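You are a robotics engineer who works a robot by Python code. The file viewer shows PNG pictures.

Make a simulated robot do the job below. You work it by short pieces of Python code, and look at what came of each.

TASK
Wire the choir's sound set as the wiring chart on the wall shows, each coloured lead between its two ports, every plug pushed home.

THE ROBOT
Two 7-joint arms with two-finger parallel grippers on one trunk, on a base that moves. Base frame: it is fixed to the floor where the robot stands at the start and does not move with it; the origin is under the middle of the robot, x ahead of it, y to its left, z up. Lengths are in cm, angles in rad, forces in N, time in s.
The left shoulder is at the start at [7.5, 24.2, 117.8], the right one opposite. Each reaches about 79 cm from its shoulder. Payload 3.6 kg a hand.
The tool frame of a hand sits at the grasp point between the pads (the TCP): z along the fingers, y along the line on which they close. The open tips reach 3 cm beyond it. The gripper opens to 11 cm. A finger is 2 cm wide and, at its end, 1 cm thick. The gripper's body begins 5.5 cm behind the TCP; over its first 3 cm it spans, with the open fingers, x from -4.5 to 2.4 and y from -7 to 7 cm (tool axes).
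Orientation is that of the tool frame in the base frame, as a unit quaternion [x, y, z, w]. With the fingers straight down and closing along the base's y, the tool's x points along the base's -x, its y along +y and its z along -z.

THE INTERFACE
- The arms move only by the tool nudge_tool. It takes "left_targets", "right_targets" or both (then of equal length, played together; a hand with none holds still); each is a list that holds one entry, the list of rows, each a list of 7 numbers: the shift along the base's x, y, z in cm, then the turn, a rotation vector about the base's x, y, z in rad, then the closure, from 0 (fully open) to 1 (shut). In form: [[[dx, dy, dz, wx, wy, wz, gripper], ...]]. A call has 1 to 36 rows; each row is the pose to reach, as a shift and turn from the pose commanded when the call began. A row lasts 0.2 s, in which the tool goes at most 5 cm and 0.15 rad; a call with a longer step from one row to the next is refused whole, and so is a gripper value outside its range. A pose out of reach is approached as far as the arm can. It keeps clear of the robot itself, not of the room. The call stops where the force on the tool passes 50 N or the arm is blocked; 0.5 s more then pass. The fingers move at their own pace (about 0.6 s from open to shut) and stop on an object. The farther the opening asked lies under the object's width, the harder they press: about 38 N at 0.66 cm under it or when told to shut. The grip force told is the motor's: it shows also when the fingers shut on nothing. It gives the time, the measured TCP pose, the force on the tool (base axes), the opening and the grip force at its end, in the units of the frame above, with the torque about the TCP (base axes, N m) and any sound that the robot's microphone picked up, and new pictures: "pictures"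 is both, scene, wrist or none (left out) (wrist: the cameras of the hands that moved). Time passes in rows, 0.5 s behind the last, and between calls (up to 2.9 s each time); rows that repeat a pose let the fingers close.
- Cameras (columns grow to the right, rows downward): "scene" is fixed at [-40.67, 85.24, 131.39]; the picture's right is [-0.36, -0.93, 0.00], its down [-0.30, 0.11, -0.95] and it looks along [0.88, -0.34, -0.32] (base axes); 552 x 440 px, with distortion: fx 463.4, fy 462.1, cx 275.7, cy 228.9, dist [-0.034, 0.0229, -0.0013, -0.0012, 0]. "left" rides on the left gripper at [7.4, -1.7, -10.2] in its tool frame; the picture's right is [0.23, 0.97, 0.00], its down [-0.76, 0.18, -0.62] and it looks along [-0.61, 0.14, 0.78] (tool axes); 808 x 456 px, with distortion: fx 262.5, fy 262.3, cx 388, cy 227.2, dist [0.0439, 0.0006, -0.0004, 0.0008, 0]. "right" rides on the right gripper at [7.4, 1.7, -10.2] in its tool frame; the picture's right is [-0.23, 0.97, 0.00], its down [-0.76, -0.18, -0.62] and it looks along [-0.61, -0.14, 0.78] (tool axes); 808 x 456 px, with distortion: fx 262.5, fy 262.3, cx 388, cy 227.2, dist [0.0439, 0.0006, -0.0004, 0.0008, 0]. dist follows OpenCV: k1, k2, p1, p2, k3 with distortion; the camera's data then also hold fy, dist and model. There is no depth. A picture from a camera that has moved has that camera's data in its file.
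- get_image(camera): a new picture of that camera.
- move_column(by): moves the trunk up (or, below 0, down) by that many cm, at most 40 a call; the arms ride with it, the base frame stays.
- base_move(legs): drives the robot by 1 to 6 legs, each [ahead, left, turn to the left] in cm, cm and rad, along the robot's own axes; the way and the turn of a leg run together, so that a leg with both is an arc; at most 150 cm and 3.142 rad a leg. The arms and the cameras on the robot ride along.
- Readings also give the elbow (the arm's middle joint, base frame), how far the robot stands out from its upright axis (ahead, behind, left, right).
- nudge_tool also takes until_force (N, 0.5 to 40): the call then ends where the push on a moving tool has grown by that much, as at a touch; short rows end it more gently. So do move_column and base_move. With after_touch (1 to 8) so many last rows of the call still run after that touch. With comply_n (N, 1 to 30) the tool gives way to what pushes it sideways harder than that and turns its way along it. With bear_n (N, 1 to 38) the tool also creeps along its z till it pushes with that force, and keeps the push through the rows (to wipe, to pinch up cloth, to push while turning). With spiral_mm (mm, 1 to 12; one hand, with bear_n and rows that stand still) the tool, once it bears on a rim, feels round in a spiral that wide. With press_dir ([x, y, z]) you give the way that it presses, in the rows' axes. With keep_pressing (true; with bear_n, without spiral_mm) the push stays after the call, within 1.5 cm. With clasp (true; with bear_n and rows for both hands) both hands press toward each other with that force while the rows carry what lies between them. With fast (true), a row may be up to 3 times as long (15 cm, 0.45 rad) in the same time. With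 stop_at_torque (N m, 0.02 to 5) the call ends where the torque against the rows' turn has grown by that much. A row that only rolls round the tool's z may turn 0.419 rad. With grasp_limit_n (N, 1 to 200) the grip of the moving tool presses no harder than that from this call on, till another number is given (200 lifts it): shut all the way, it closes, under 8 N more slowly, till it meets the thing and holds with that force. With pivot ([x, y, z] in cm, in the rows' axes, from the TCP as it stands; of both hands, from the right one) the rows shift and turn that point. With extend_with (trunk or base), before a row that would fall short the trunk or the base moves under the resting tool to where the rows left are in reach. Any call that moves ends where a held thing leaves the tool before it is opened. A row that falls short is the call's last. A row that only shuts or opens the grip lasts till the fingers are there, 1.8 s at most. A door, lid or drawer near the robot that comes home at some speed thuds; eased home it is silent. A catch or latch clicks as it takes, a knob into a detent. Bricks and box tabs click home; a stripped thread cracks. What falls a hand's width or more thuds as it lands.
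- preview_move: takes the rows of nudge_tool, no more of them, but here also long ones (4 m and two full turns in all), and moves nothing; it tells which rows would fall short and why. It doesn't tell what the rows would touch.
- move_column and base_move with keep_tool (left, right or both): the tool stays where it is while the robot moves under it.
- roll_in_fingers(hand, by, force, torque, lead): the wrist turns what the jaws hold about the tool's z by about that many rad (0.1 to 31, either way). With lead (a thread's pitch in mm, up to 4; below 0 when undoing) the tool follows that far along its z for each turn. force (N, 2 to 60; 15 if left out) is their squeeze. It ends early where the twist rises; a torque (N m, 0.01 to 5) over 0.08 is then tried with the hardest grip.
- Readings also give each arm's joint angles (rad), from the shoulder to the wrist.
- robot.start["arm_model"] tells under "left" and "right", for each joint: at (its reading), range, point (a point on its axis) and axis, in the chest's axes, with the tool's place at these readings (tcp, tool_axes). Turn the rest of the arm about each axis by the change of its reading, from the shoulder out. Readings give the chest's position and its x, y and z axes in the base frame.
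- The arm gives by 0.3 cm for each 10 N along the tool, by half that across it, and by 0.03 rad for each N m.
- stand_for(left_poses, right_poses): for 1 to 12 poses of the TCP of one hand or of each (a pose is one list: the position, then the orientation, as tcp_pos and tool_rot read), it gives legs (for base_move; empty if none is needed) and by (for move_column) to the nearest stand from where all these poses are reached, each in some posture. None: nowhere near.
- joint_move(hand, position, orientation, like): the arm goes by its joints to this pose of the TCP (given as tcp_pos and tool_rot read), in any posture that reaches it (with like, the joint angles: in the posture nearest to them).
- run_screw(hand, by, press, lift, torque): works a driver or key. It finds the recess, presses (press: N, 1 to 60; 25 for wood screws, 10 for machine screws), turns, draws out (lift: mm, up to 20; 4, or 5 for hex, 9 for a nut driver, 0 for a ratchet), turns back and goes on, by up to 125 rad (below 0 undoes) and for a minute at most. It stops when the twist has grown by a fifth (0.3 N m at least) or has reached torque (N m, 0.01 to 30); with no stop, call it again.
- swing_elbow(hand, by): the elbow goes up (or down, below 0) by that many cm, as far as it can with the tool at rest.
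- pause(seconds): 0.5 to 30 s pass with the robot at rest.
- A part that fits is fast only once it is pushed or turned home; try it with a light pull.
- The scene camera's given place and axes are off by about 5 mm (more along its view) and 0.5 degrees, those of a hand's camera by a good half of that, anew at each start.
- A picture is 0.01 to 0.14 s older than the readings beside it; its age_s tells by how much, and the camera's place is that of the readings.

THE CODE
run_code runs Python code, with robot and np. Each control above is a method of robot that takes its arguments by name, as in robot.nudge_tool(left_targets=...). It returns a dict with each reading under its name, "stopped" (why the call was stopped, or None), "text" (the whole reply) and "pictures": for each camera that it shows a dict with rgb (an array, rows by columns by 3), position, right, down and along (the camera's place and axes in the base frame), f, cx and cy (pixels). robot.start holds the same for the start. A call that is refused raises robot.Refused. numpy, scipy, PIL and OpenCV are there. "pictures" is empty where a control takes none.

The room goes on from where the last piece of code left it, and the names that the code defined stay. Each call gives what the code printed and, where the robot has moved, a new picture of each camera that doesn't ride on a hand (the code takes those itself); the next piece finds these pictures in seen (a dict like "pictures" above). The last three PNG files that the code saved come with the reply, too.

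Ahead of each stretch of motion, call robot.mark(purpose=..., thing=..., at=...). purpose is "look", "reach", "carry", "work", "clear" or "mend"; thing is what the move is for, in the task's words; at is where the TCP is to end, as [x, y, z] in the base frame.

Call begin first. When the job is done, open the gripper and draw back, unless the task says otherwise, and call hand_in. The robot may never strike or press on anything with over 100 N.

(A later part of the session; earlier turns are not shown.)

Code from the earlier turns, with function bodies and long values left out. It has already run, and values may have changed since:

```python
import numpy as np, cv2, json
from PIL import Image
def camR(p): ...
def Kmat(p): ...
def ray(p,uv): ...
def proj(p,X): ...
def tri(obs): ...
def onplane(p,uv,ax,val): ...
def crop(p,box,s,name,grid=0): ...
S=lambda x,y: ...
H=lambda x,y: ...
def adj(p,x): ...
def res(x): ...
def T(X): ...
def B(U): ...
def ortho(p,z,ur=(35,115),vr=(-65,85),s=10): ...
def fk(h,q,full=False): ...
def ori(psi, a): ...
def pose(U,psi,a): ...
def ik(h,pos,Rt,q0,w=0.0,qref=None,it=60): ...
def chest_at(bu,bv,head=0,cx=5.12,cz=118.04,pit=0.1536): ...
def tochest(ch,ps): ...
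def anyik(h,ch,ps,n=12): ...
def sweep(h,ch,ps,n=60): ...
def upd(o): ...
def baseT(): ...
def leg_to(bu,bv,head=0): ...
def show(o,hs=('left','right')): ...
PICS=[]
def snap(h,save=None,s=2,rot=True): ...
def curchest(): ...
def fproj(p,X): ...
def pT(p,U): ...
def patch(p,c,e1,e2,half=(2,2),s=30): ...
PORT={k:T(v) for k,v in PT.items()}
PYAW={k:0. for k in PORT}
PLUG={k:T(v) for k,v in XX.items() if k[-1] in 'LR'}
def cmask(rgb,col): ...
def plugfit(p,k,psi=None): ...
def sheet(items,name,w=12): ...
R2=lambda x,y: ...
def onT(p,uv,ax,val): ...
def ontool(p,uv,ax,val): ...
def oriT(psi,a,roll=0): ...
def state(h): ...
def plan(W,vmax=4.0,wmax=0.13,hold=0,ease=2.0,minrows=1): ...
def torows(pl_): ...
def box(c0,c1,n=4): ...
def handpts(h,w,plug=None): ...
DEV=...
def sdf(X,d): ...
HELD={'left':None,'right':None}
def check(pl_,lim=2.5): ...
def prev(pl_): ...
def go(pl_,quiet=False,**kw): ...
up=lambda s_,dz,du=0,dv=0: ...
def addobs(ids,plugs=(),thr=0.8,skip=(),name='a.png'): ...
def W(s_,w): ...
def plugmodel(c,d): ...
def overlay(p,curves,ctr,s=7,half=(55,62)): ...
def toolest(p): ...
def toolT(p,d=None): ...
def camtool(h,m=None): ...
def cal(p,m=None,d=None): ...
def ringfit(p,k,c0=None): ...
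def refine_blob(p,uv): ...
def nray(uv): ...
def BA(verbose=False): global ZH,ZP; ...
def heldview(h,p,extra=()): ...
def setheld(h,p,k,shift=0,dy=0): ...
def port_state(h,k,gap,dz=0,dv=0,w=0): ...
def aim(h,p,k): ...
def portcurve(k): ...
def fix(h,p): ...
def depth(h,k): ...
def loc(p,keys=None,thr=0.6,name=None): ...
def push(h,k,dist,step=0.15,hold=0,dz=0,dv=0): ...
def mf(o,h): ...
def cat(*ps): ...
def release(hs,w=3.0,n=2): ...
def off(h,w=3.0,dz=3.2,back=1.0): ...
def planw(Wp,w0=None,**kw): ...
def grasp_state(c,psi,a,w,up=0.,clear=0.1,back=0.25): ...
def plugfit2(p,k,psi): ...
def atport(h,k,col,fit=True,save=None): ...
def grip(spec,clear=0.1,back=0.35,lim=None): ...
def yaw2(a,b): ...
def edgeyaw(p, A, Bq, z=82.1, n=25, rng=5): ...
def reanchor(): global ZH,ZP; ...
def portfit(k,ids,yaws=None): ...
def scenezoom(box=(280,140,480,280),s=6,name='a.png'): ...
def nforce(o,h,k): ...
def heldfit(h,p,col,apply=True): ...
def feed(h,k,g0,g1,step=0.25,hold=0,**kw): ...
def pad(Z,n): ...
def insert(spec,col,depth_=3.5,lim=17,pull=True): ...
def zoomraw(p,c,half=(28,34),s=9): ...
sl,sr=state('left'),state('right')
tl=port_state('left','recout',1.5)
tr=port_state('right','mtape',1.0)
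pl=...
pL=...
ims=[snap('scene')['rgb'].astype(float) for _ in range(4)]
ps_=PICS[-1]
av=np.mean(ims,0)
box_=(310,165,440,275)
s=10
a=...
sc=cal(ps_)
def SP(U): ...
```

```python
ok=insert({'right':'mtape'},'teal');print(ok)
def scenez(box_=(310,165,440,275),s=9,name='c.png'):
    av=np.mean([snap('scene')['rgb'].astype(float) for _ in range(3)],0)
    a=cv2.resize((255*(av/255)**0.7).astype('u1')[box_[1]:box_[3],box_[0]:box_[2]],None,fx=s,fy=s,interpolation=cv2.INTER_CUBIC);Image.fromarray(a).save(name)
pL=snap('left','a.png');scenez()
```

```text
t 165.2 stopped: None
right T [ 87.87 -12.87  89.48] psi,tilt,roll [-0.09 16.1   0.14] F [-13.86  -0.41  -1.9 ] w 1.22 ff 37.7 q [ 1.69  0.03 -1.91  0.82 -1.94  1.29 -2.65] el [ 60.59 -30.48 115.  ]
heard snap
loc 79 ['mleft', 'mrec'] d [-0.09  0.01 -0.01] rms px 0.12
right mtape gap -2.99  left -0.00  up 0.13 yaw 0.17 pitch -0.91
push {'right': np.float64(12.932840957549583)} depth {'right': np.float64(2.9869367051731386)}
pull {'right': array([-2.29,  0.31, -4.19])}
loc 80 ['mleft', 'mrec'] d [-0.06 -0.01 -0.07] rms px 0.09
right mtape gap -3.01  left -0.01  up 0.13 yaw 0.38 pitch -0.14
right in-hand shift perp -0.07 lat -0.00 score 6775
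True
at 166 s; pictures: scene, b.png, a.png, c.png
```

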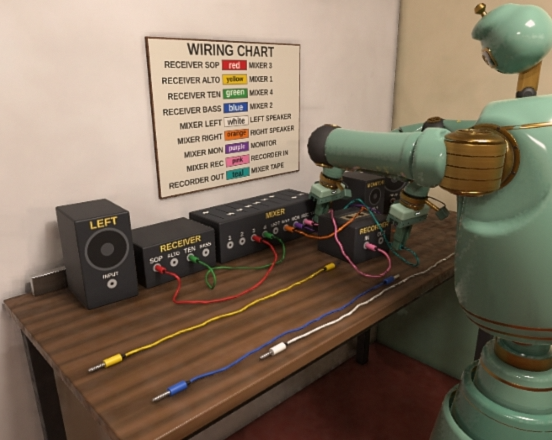

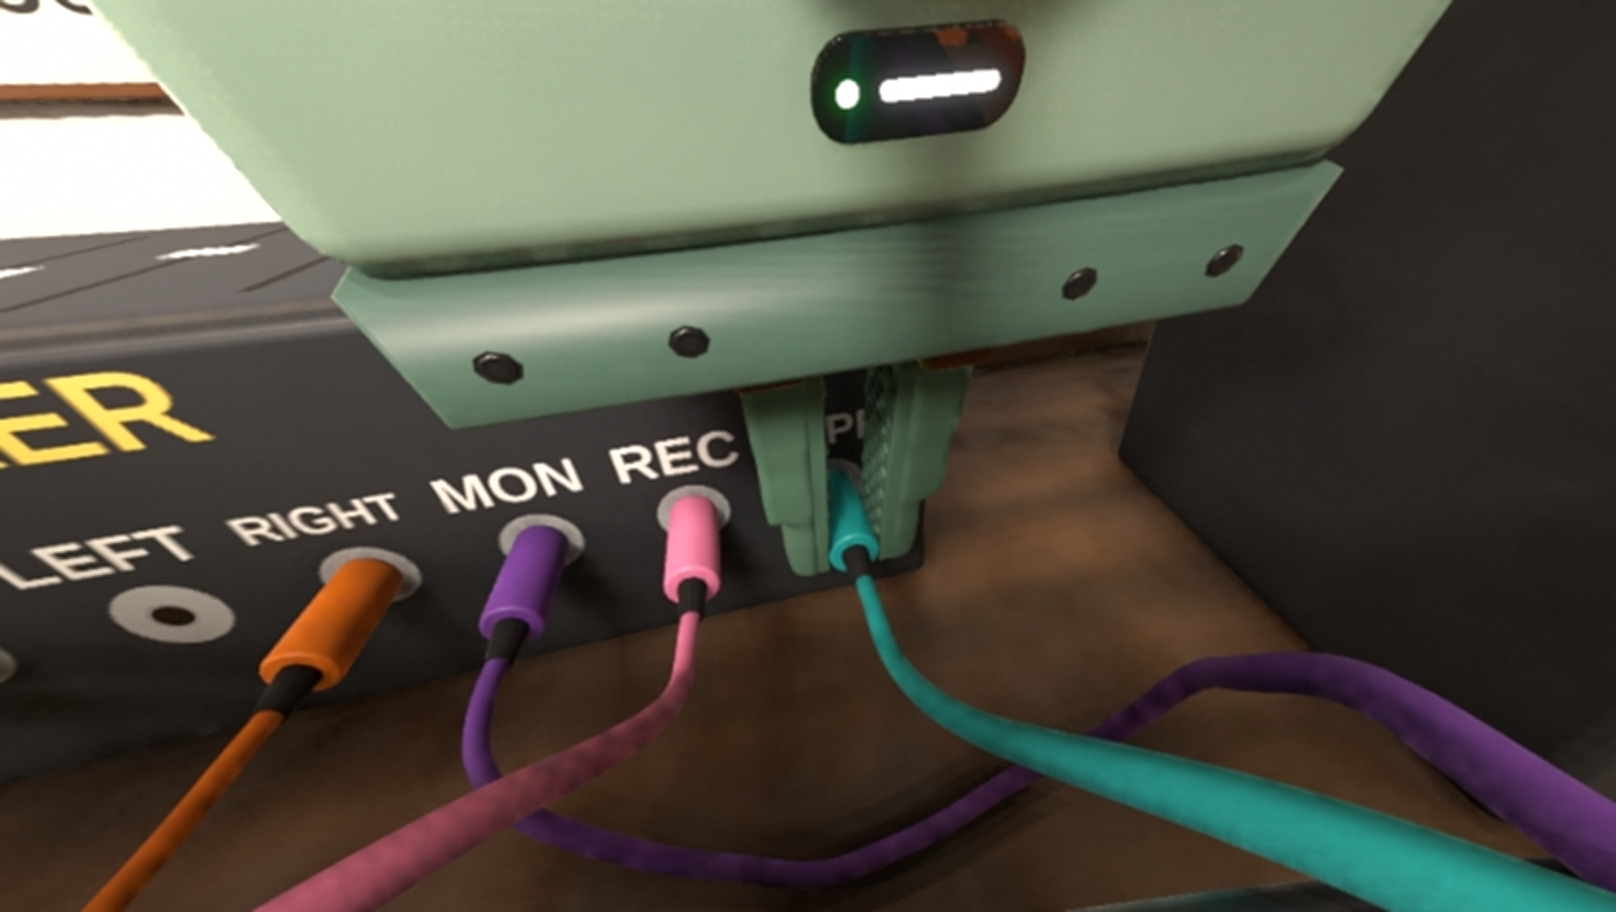

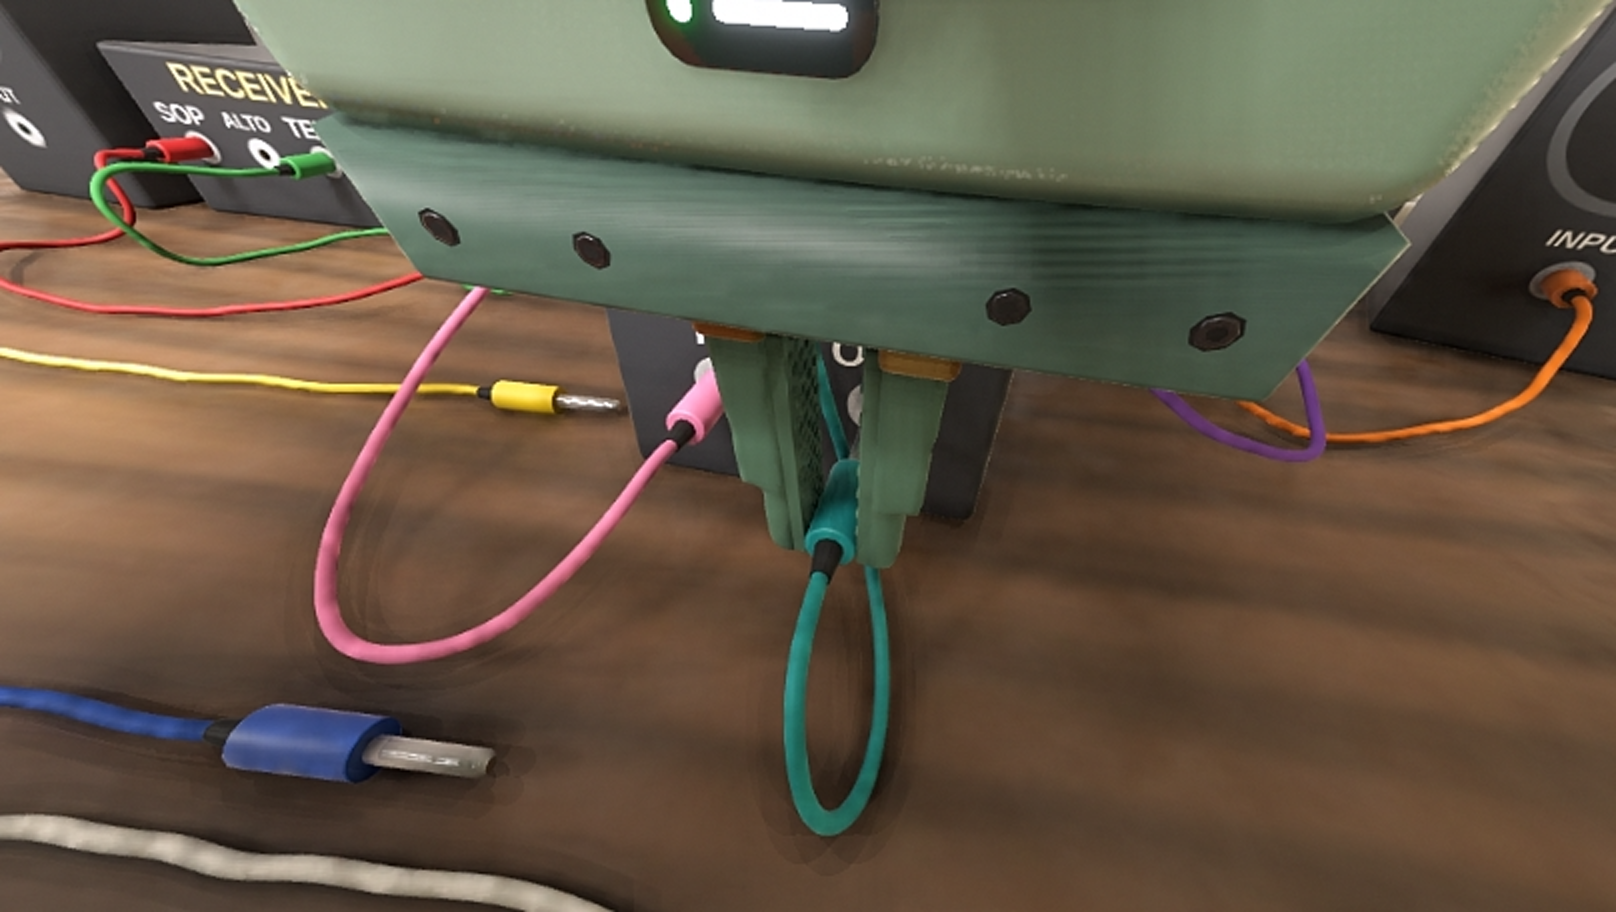

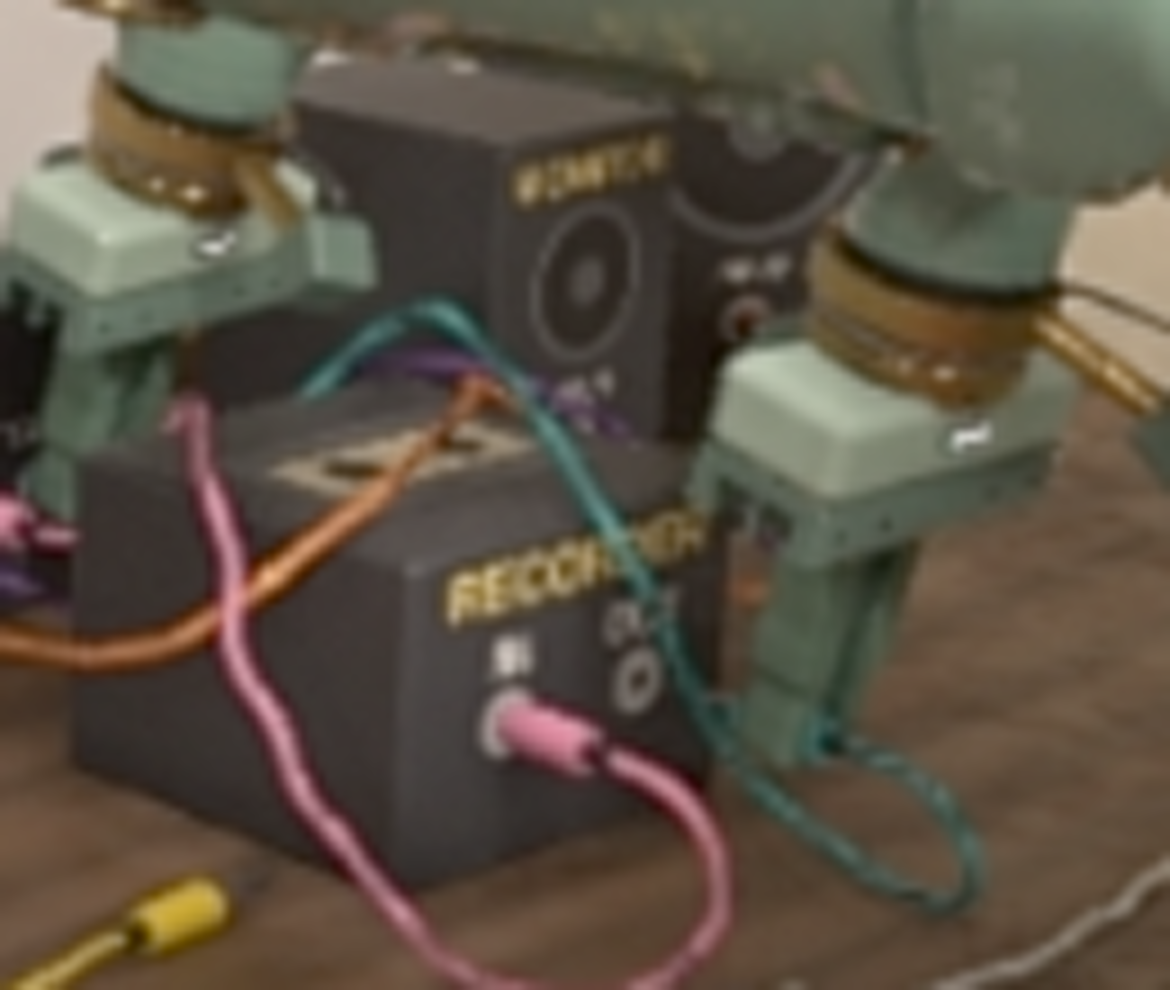

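```python
loc(pL,['alto']);fix('left',pL)
pl=plan({'left':[port_state('left','recout',1.2,dv=2.3),port_state('left','recout',0.8)]},vmax=0.6,ease=1.5)
check(pl)
robot.mark(purpose='mend',thing='teal cord, swept clear of RECORDER OUT',at=list(map(float,B(pl['left'][-1][:3]))))
go(pl)
pL=snap('left','a.png');loc(pL,['alto']);fix('left',pL);aim('left',pL,'recout')
Image.fromarray(heldview('left',pL,portcurve('recout'))).save('b.png');scenez()
```

```text
loc 81 ['alto'] d [ 0.02 -0.02 -0.03] rms px 0.05
rows 12 {('left', 'plug', 'rec'): (0.7, 11), 'hands': (13.8, 11)}
t 169.0 stopped: None
left T [ 57.67 -10.07  89.5 ] psi,tilt,roll [-6.23 13.94  0.03] F [1.14 0.38 0.3 ] w 1.23 ff 38.1 q [ 1.75  0.11 -1.88  2.05 -2.43  1.63 -1.72] el [ 60.43  17.15 116.57]
loc 85 ['alto'] d [ 0.02 -0.03 -0.07] rms px 0.08
left recout gap 0.77  left 0.06  up -0.04 yaw -0.05 pitch 0.16
at 169 s; pictures: scene, a.png, b.png, c.png
```

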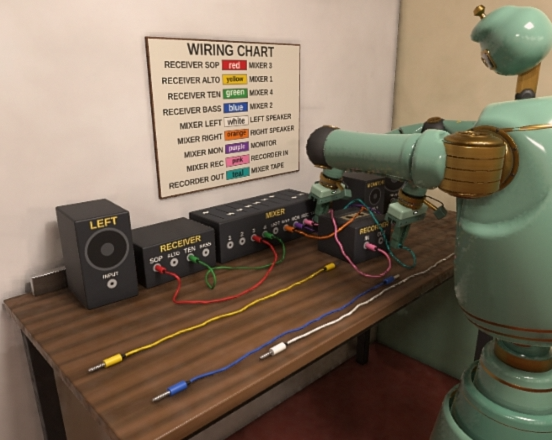

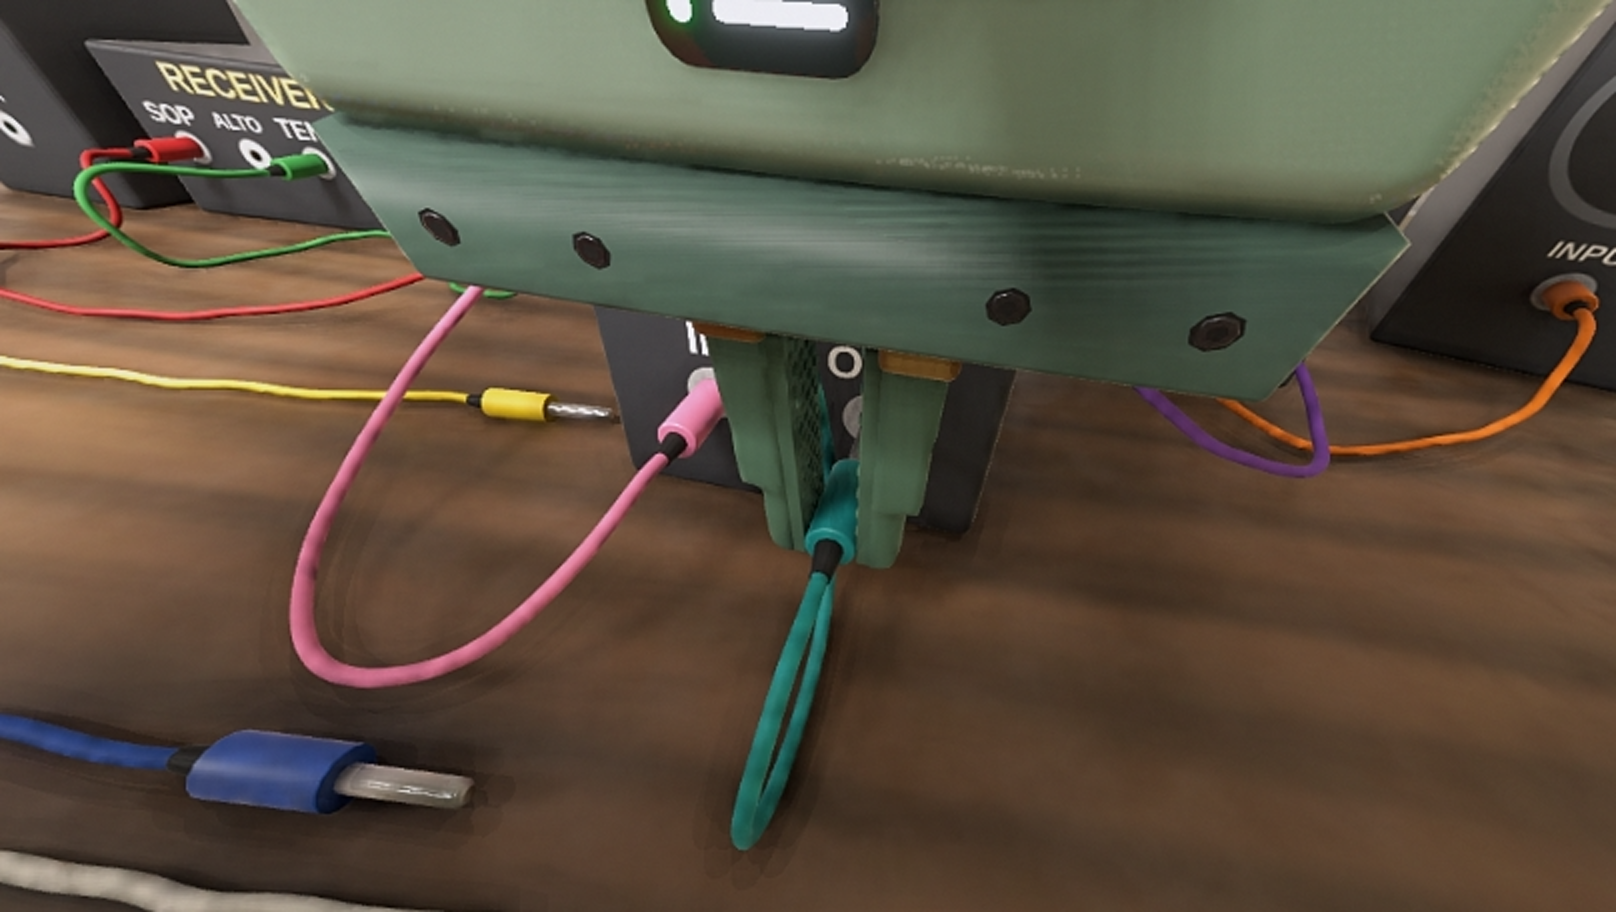

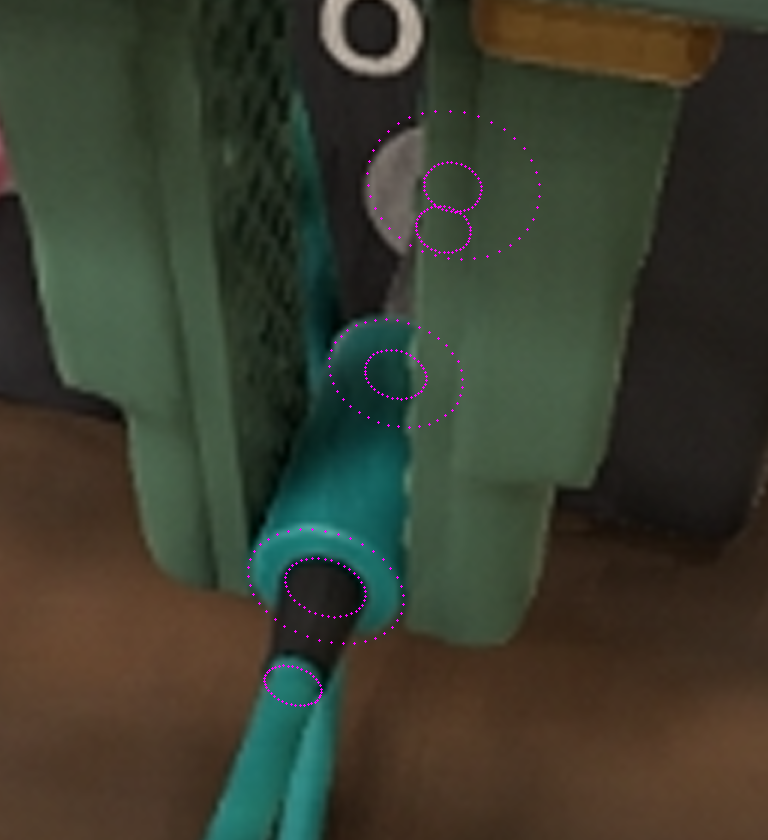

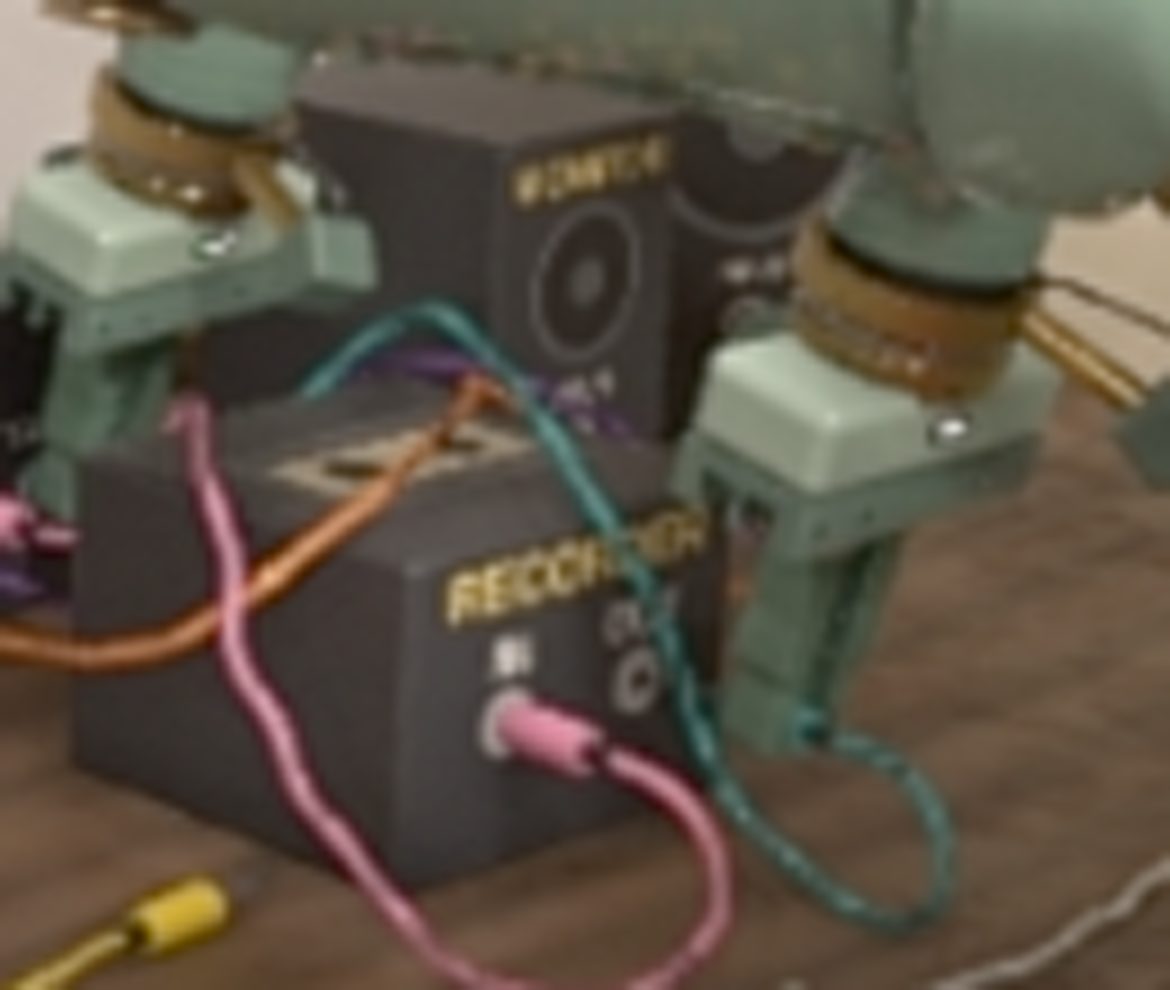

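```python
_loc=loc
def loc(p,keys=None,**kw): return _loc(p,keys or [k for k in PORT if k not in ('recin','recout','spkR','mon')],**kw)
ok=insert({'left':'recout'},'teal',depth_=3.55);print(ok)
scenez(name='b.png')
```

```text
t 173.6 stopped: stopped in row 21 (left hand): the force on the tool changed by as much as was asked; the commanded pose now lies on the row's line, as far along as the tool got
left T [ 61.33 -10.57  89.46] psi,tilt,roll [-6.12 12.63 -0.14] F [-3.01  0.84  1.1 ] w 1.23 ff 37.9 q [ 1.75  0.12 -1.87  1.92 -2.35  1.57 -1.84] el [ 61.03  17.56 116.17]
heard snap
loc 89 ['alto', 'bass'] d [-0.02  0.01 -0.01] rms px 0.10
left recout gap -2.82  left 0.06  up 0.15 yaw 0.04 pitch -1.01
push {'left': np.float64(3.0830507087103576)} depth {'left': np.float64(2.81521916576424)}
pull {'left': array([-5.3 ,  0.34,  0.52])}
loc 90 ['alto', 'bass'] d [ 0.01 -0.01  0.  ] rms px 0.06
left recout gap -2.84  left 0.08  up 0.10 yaw 0.12 pitch -0.60
left in-hand shift perp -0.05 lat 0.00 score 8038
True
at 175 s; pictures: scene, a.png, c.png, b.png
```

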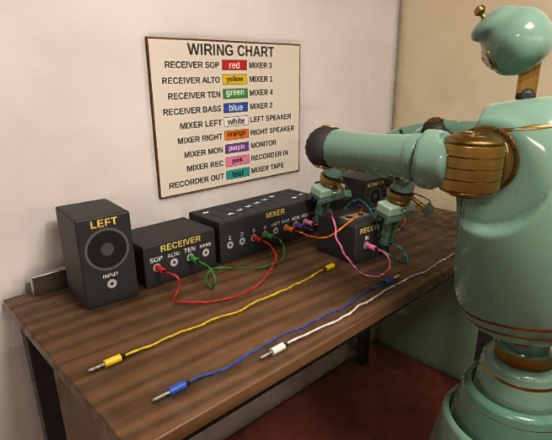

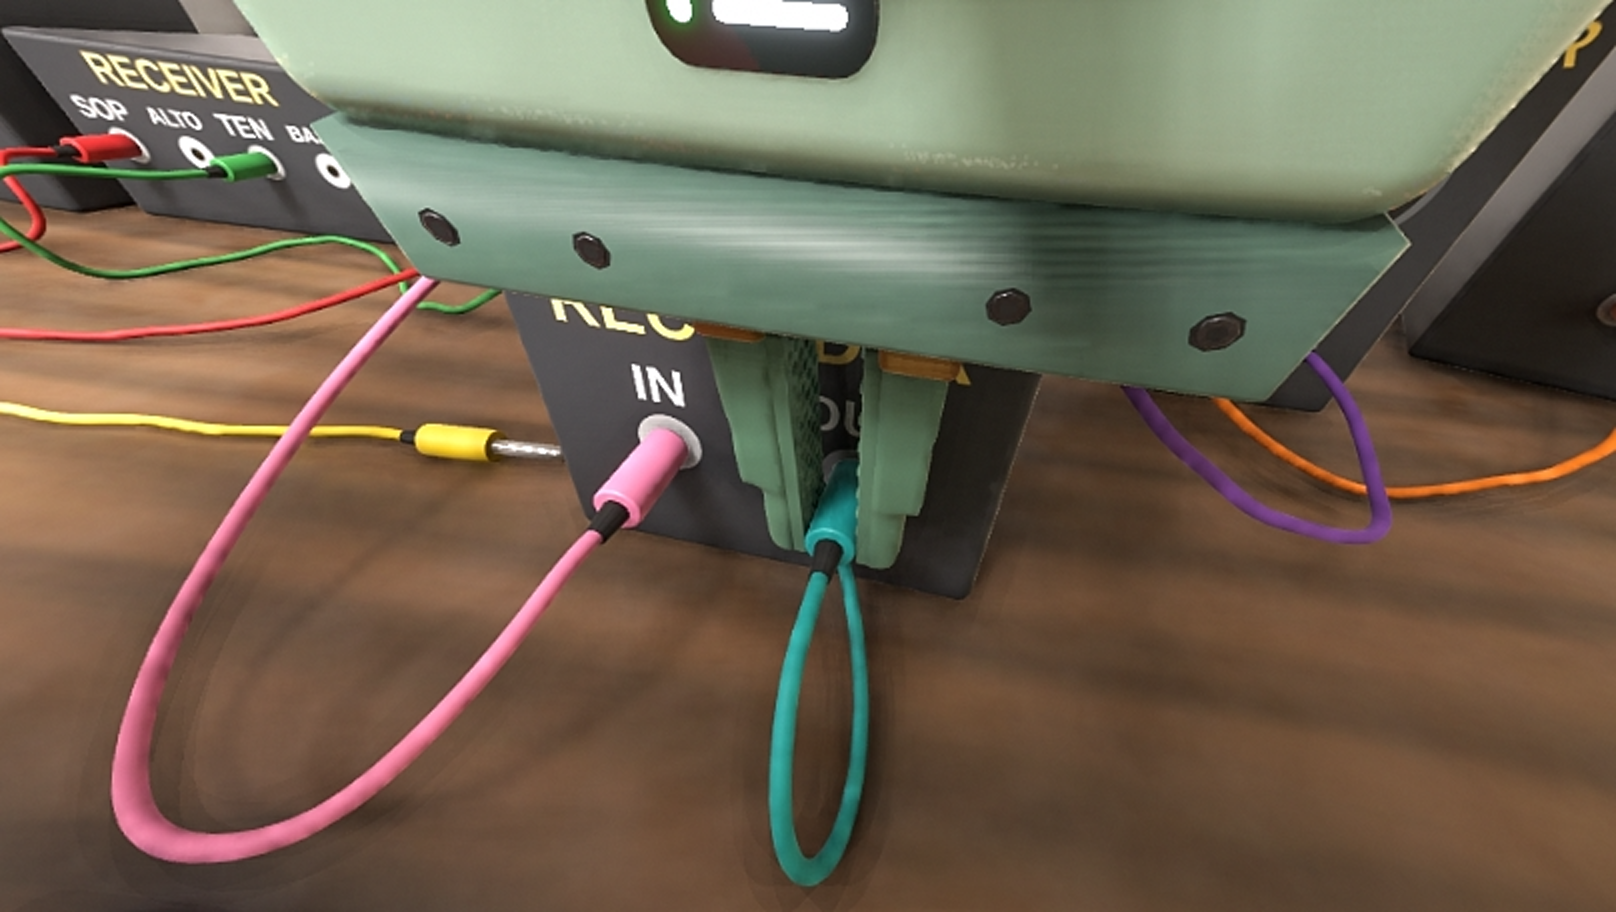

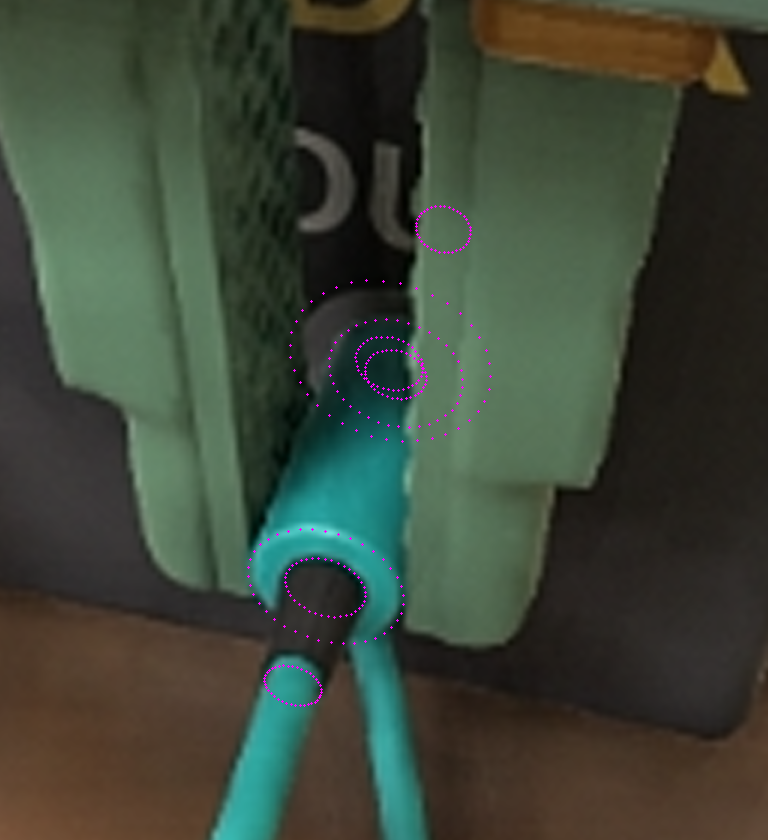

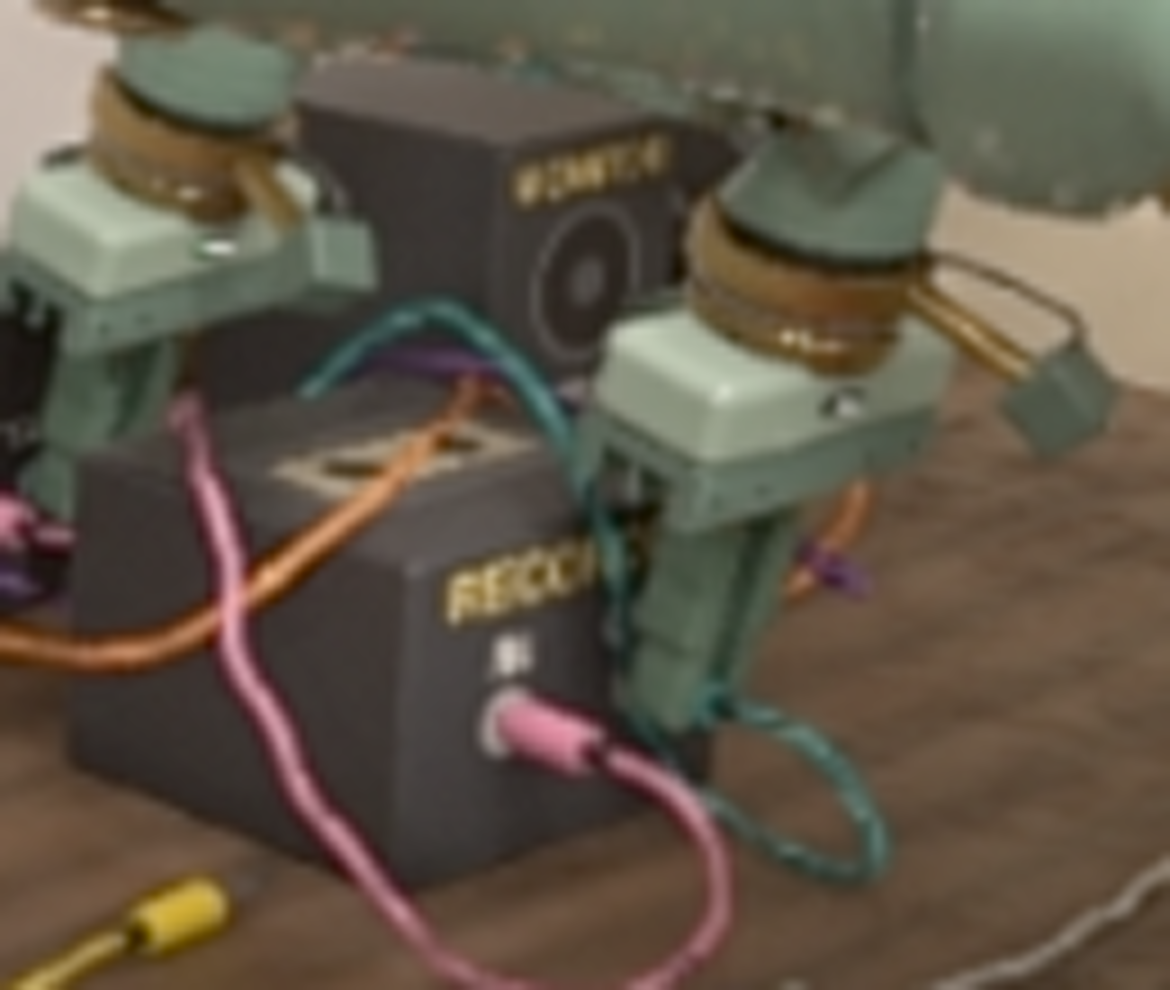

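```python
HELD['left']=HELD['right']=None
gl=grasp_state(PLUG['yellowL'],90,18,3.0);gr=grasp_state(PLUG['yellowR'],-90,18,3.0)
bv=30;dv=baseT()[0][1]-bv
pl=cat(release(['left','right']),planw({'left':[off('left',dz=6,back=2),[60,2,103,25,15,0,3],up(gl,13,0,dv)],'right':[off('right',back=0.5,dz=7),[83,-18,105,-20,17,0,3],up(gr,19,0,dv)]},{'left':3,'right':3}))
txt=prev(pl)
```

```text
rows 22 {('left', 'fing', 'rec'): (0.8, 0), ('right', 'body', 'mix'): (1.6, 1), ('right', 'cam', 'rec'): (1.6, 1), ('right', 'fing', 'mix'): (0.4, 0), 'hands': (9.2, 8)}
every row is in reach
at 175 s; pictures: scene
```

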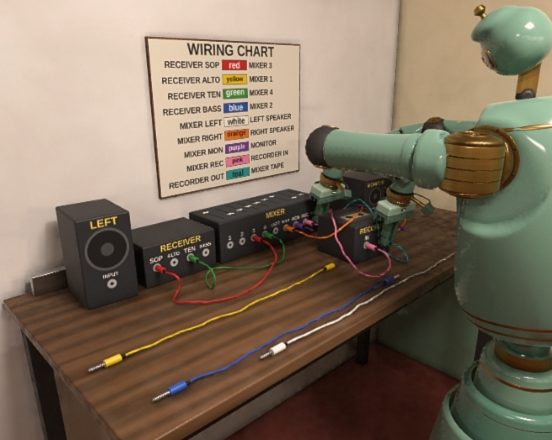

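```python
robot.mark(purpose='reach',thing='yellow lead, both plugs',at=list(map(float,B(gl[:3]))))
go(pl);scenez((290,175,420,285),name='c.png')
o=upd(robot.base_move(legs=[leg_to(21.8,bv)]));show(o);print(baseT())
pL=snap('left','a.png');pR=snap('right','b.png')
```

```text
t 180.8 stopped: None
left T [67.42 28.32 98.26] psi,tilt,roll [89.74 17.36  0.07] F [ 0.38  0.38 -0.9 ] w 3.05 ff 0.0 q [ 2.05  1.06 -1.96  1.96 -2.33  2.01 -1.37] el [ 46.93  42.08 121.  ]
right T [ 67.79 -30.22 104.3 ] psi,tilt,roll [-89.85  17.71   0.11] F [-0.03  0.45  0.2 ] w 3.05 ff 0.1 q [ 2.22  0.66 -1.99  1.92 -2.04  2.01 -1.09] el [ 53.68 -49.03 127.58]
t 183.8 stopped: None
left T [67.62 66.11 98.21] psi,tilt,roll [89.74 17.36  0.07] F [0.56 0.3  0.4 ] w 3.05 ff 0.1 q [ 2.05  1.06 -1.96  1.96 -2.33  2.01 -1.37] el [ 46.87  80.38 120.75]
right T [ 67.95   7.65 104.36] psi,tilt,roll [-89.88  17.85  -0.08] F [ 0.07 -0.35 -0.1 ] w 3.05 ff 0.1 q [ 2.22  0.67 -1.99  1.92 -2.04  2.01 -1.09] el [ 53.81 -11.32 127.75]
(array([21.84, 30.22]), np.float64(0.0010829552516215535))
at 184 s; pictures: scene, c.png, a.png, b.png
```

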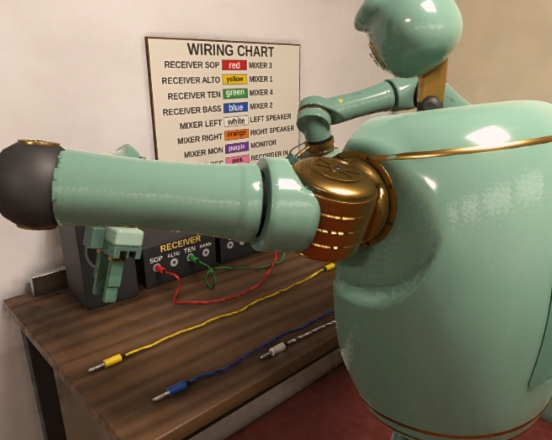

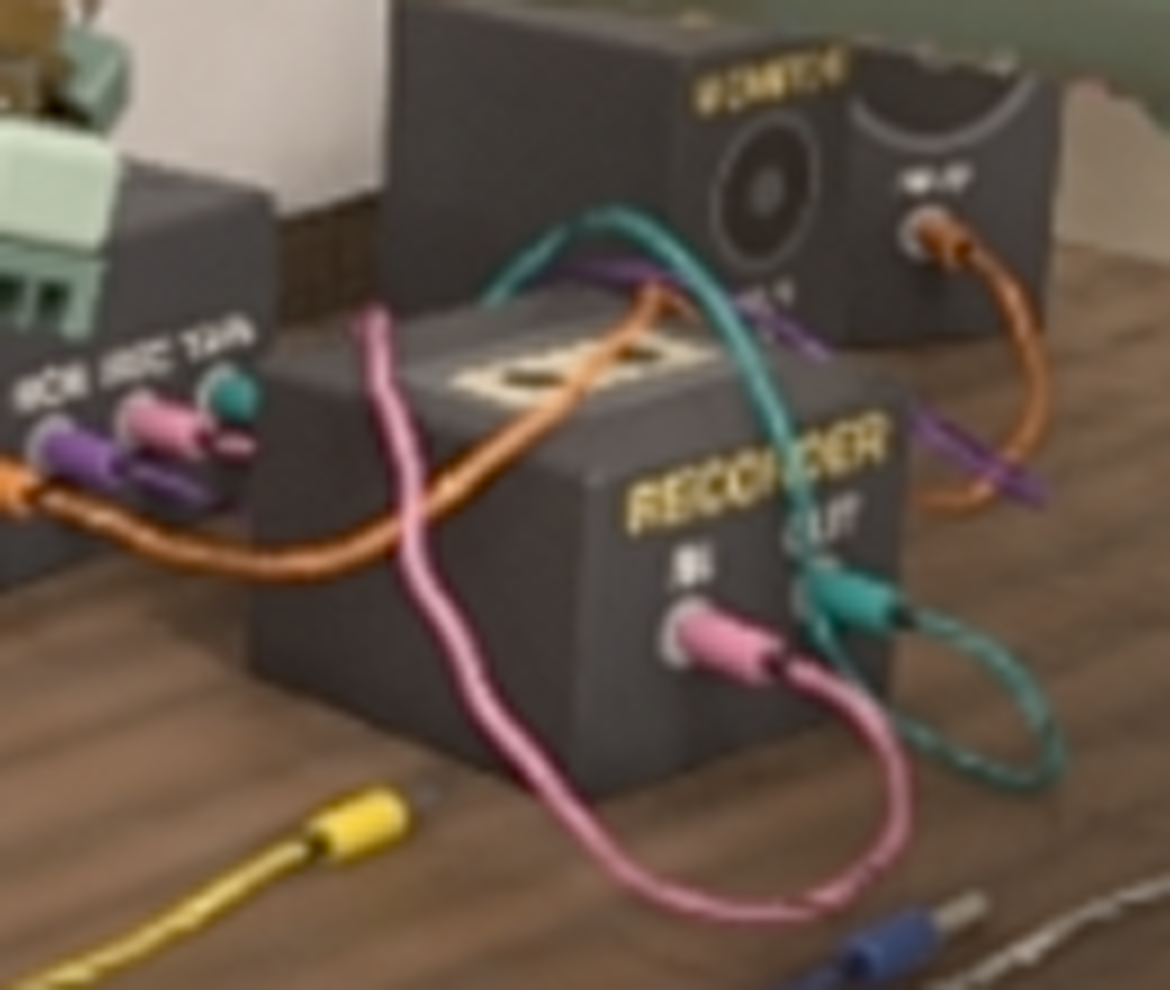

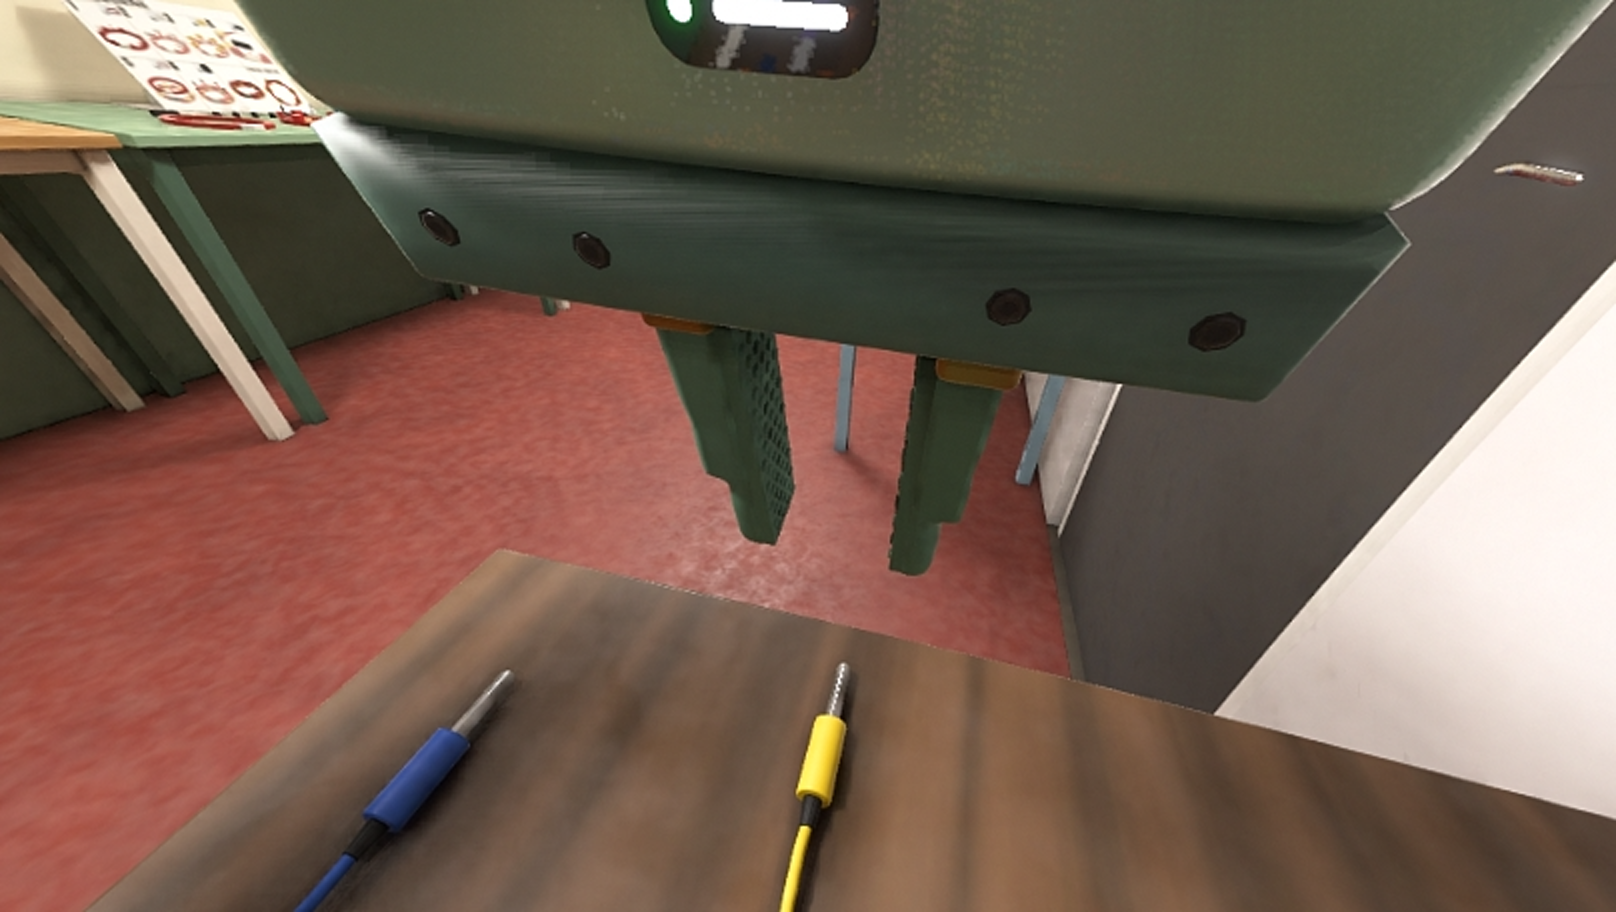

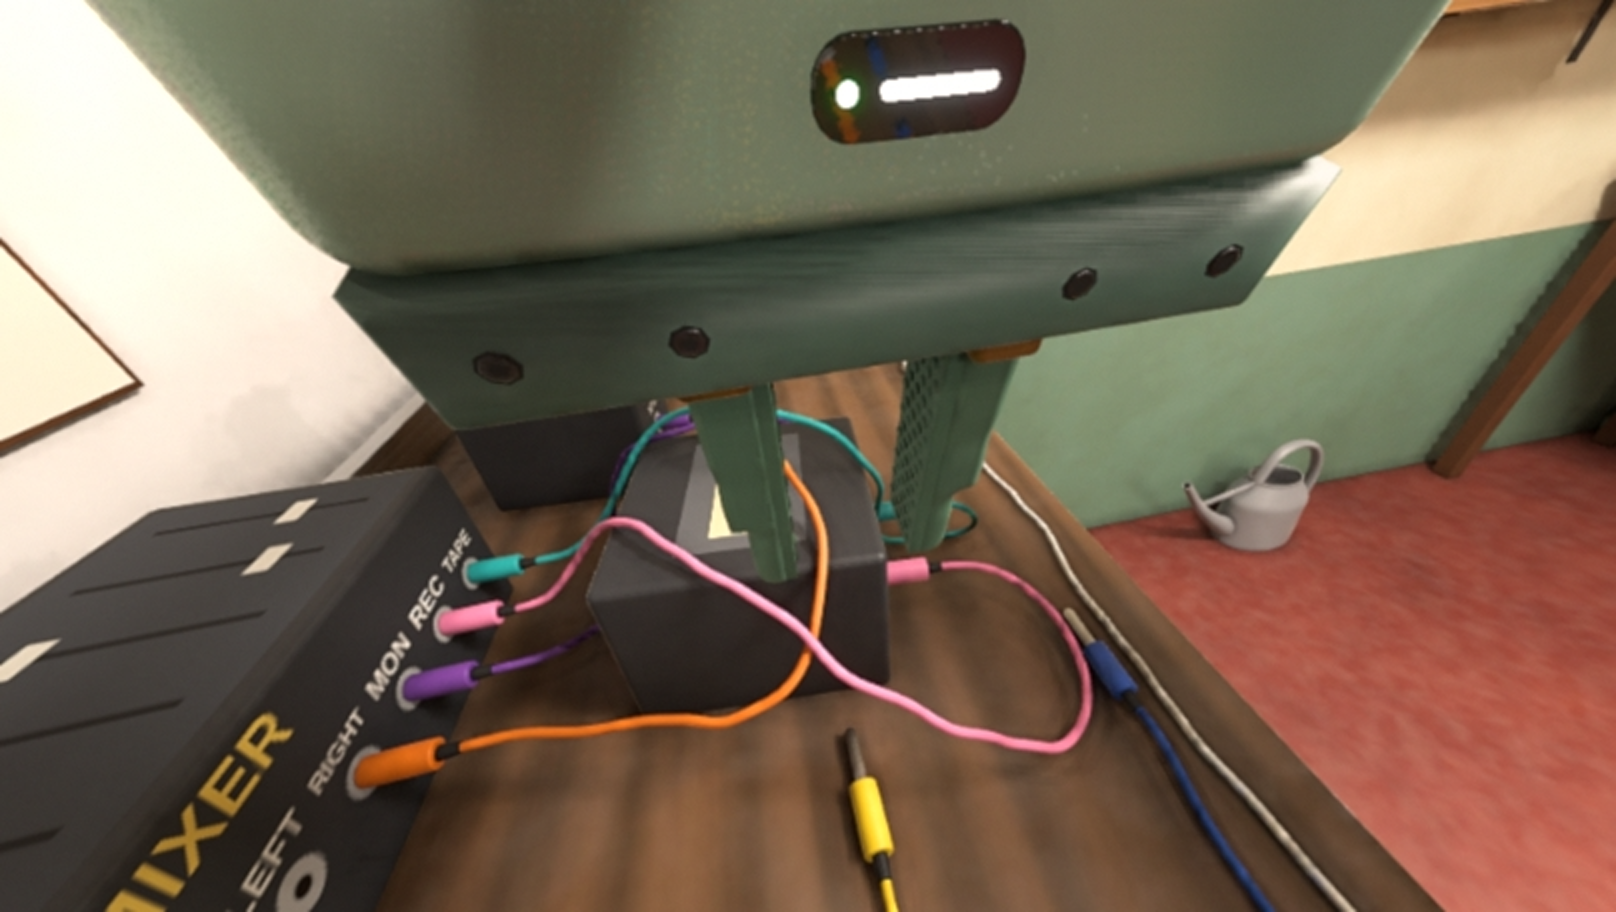

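```python
loc(pR,['mleft'])
cl,al,i1=plugfit2(pL,'yellowL',90);cr,ar,i2=plugfit2(pR,'yellowR',-90)
Image.fromarray(np.hstack([i1,i2])).save('c.png')
assert np.linalg.norm((cl-PLUG['yellowL'])[:2])<0.4 and np.linalg.norm((cr-PLUG['yellowR'])[:2])<0.4
cl=(cl+PLUG['yellowL'])/2;cr=(cr+PLUG['yellowR'])/2
fix('left',pL);fix('right',pR)
gp=grip({'left':('yellowL',cl,90,18,3.0),'right':('yellowR',cr,-90,18,3.0)})
sl,sr=state('left'),state('right')
tl,tr=port_state('left','alto',1.2),port_state('right','m1',1.2)
check({'left':np.array([port_state('left','alto',-2.95)]),'right':np.array([port_state('right','m1',-2.95)])})
pl=plan({'left':[up(sl,3.5,0,-1),[71,55,94,62,18,0,0],[79.5,42.5,95,18,18,0,0],up(tl,2.5,-0.6,0.3)+[0,0,0,3,0,0,0],tl],
         'right':[up(sr,3.2,0,3.5),[71,15,94,-62,18,0,0],[79.5,19.5,95,-18,18,0,0],up(tr,2.5,-0.6,-0.2)+[0,0,0,-3,0,0,0],tr]},vmax=3.4)
prev(pl)
```

```text
loc 98 ['mleft'] d [ 0.01 -0.06  0.04] rms px 0.06
yellowL was [67.62 67.12] now [67.68 66.96] psi 90.3 score 5413
yellowR was [67.88  6.27] now [67.79  6.21] psi -90.0 score 4425
rows 18 {('left', 'fing', 'table'): (0.1, 17), ('right', 'fing', 'table'): (0.1, 17), 'hands': (30.6, 17)}
every row is in reach
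t 188.9 stopped: None
left T [67.63 65.83 85.32] psi,tilt,roll [89.83 18.03  0.09] F [0.75 0.23 0.3 ] w 1.24 ff 38.0 q [ 1.71  0.99 -1.97  1.86 -2.43  1.71 -1.14] el [ 48.88  78.68 115.05]
right T [67.81  7.6  85.26] psi,tilt,roll [-89.88  17.85  -0.08] F [-0.12  0.49  2.1 ] w 1.25 ff 38.0 q [ 1.78  0.61 -2.07  1.84 -2.27  1.68 -0.81] el [ 56.83  -9.74 116.58]
no rings
left (array([-0.38,  0.  ,  2.94]), array([-0.95,  0.  ,  0.31]))
left in-hand shift perp 0.06 lat -0.01 score 3674
no rings
right (array([-0.48, -0.09,  2.87]), array([-0.95,  0.  ,  0.31]))
right in-hand shift perp -0.02 lat -0.04 score 7285
rows 1 {('left', 'fing', 'rcv'): (0.7, 0), ('left', 'plug', 'rcv'): (-3.2, 0), ('right', 'body', 'mix'): (1.9, 0), ('right', 'fing', 'mix'): (0.7, 0), ('right', 'plug', 'mix'): (-2.9, 0), 'hands': (5.4, 0)}
rows 19 {('left', 'fing', 'table'): (0.8, 0), ('left', 'plug', 'rcv'): (0.9, 18), ('left', 'plug', 'table'): (1.3, 0), ('right', 'fing', 'table'): (0.6, 0), ('right', 'plug', 'mix'): (0.9, 18), ('right', 'plug', 'table'): (1.2, 0), 'hands': (5.3, 16)}
every row is in reach
at 189 s; pictures: scene, c.png, a.png
```

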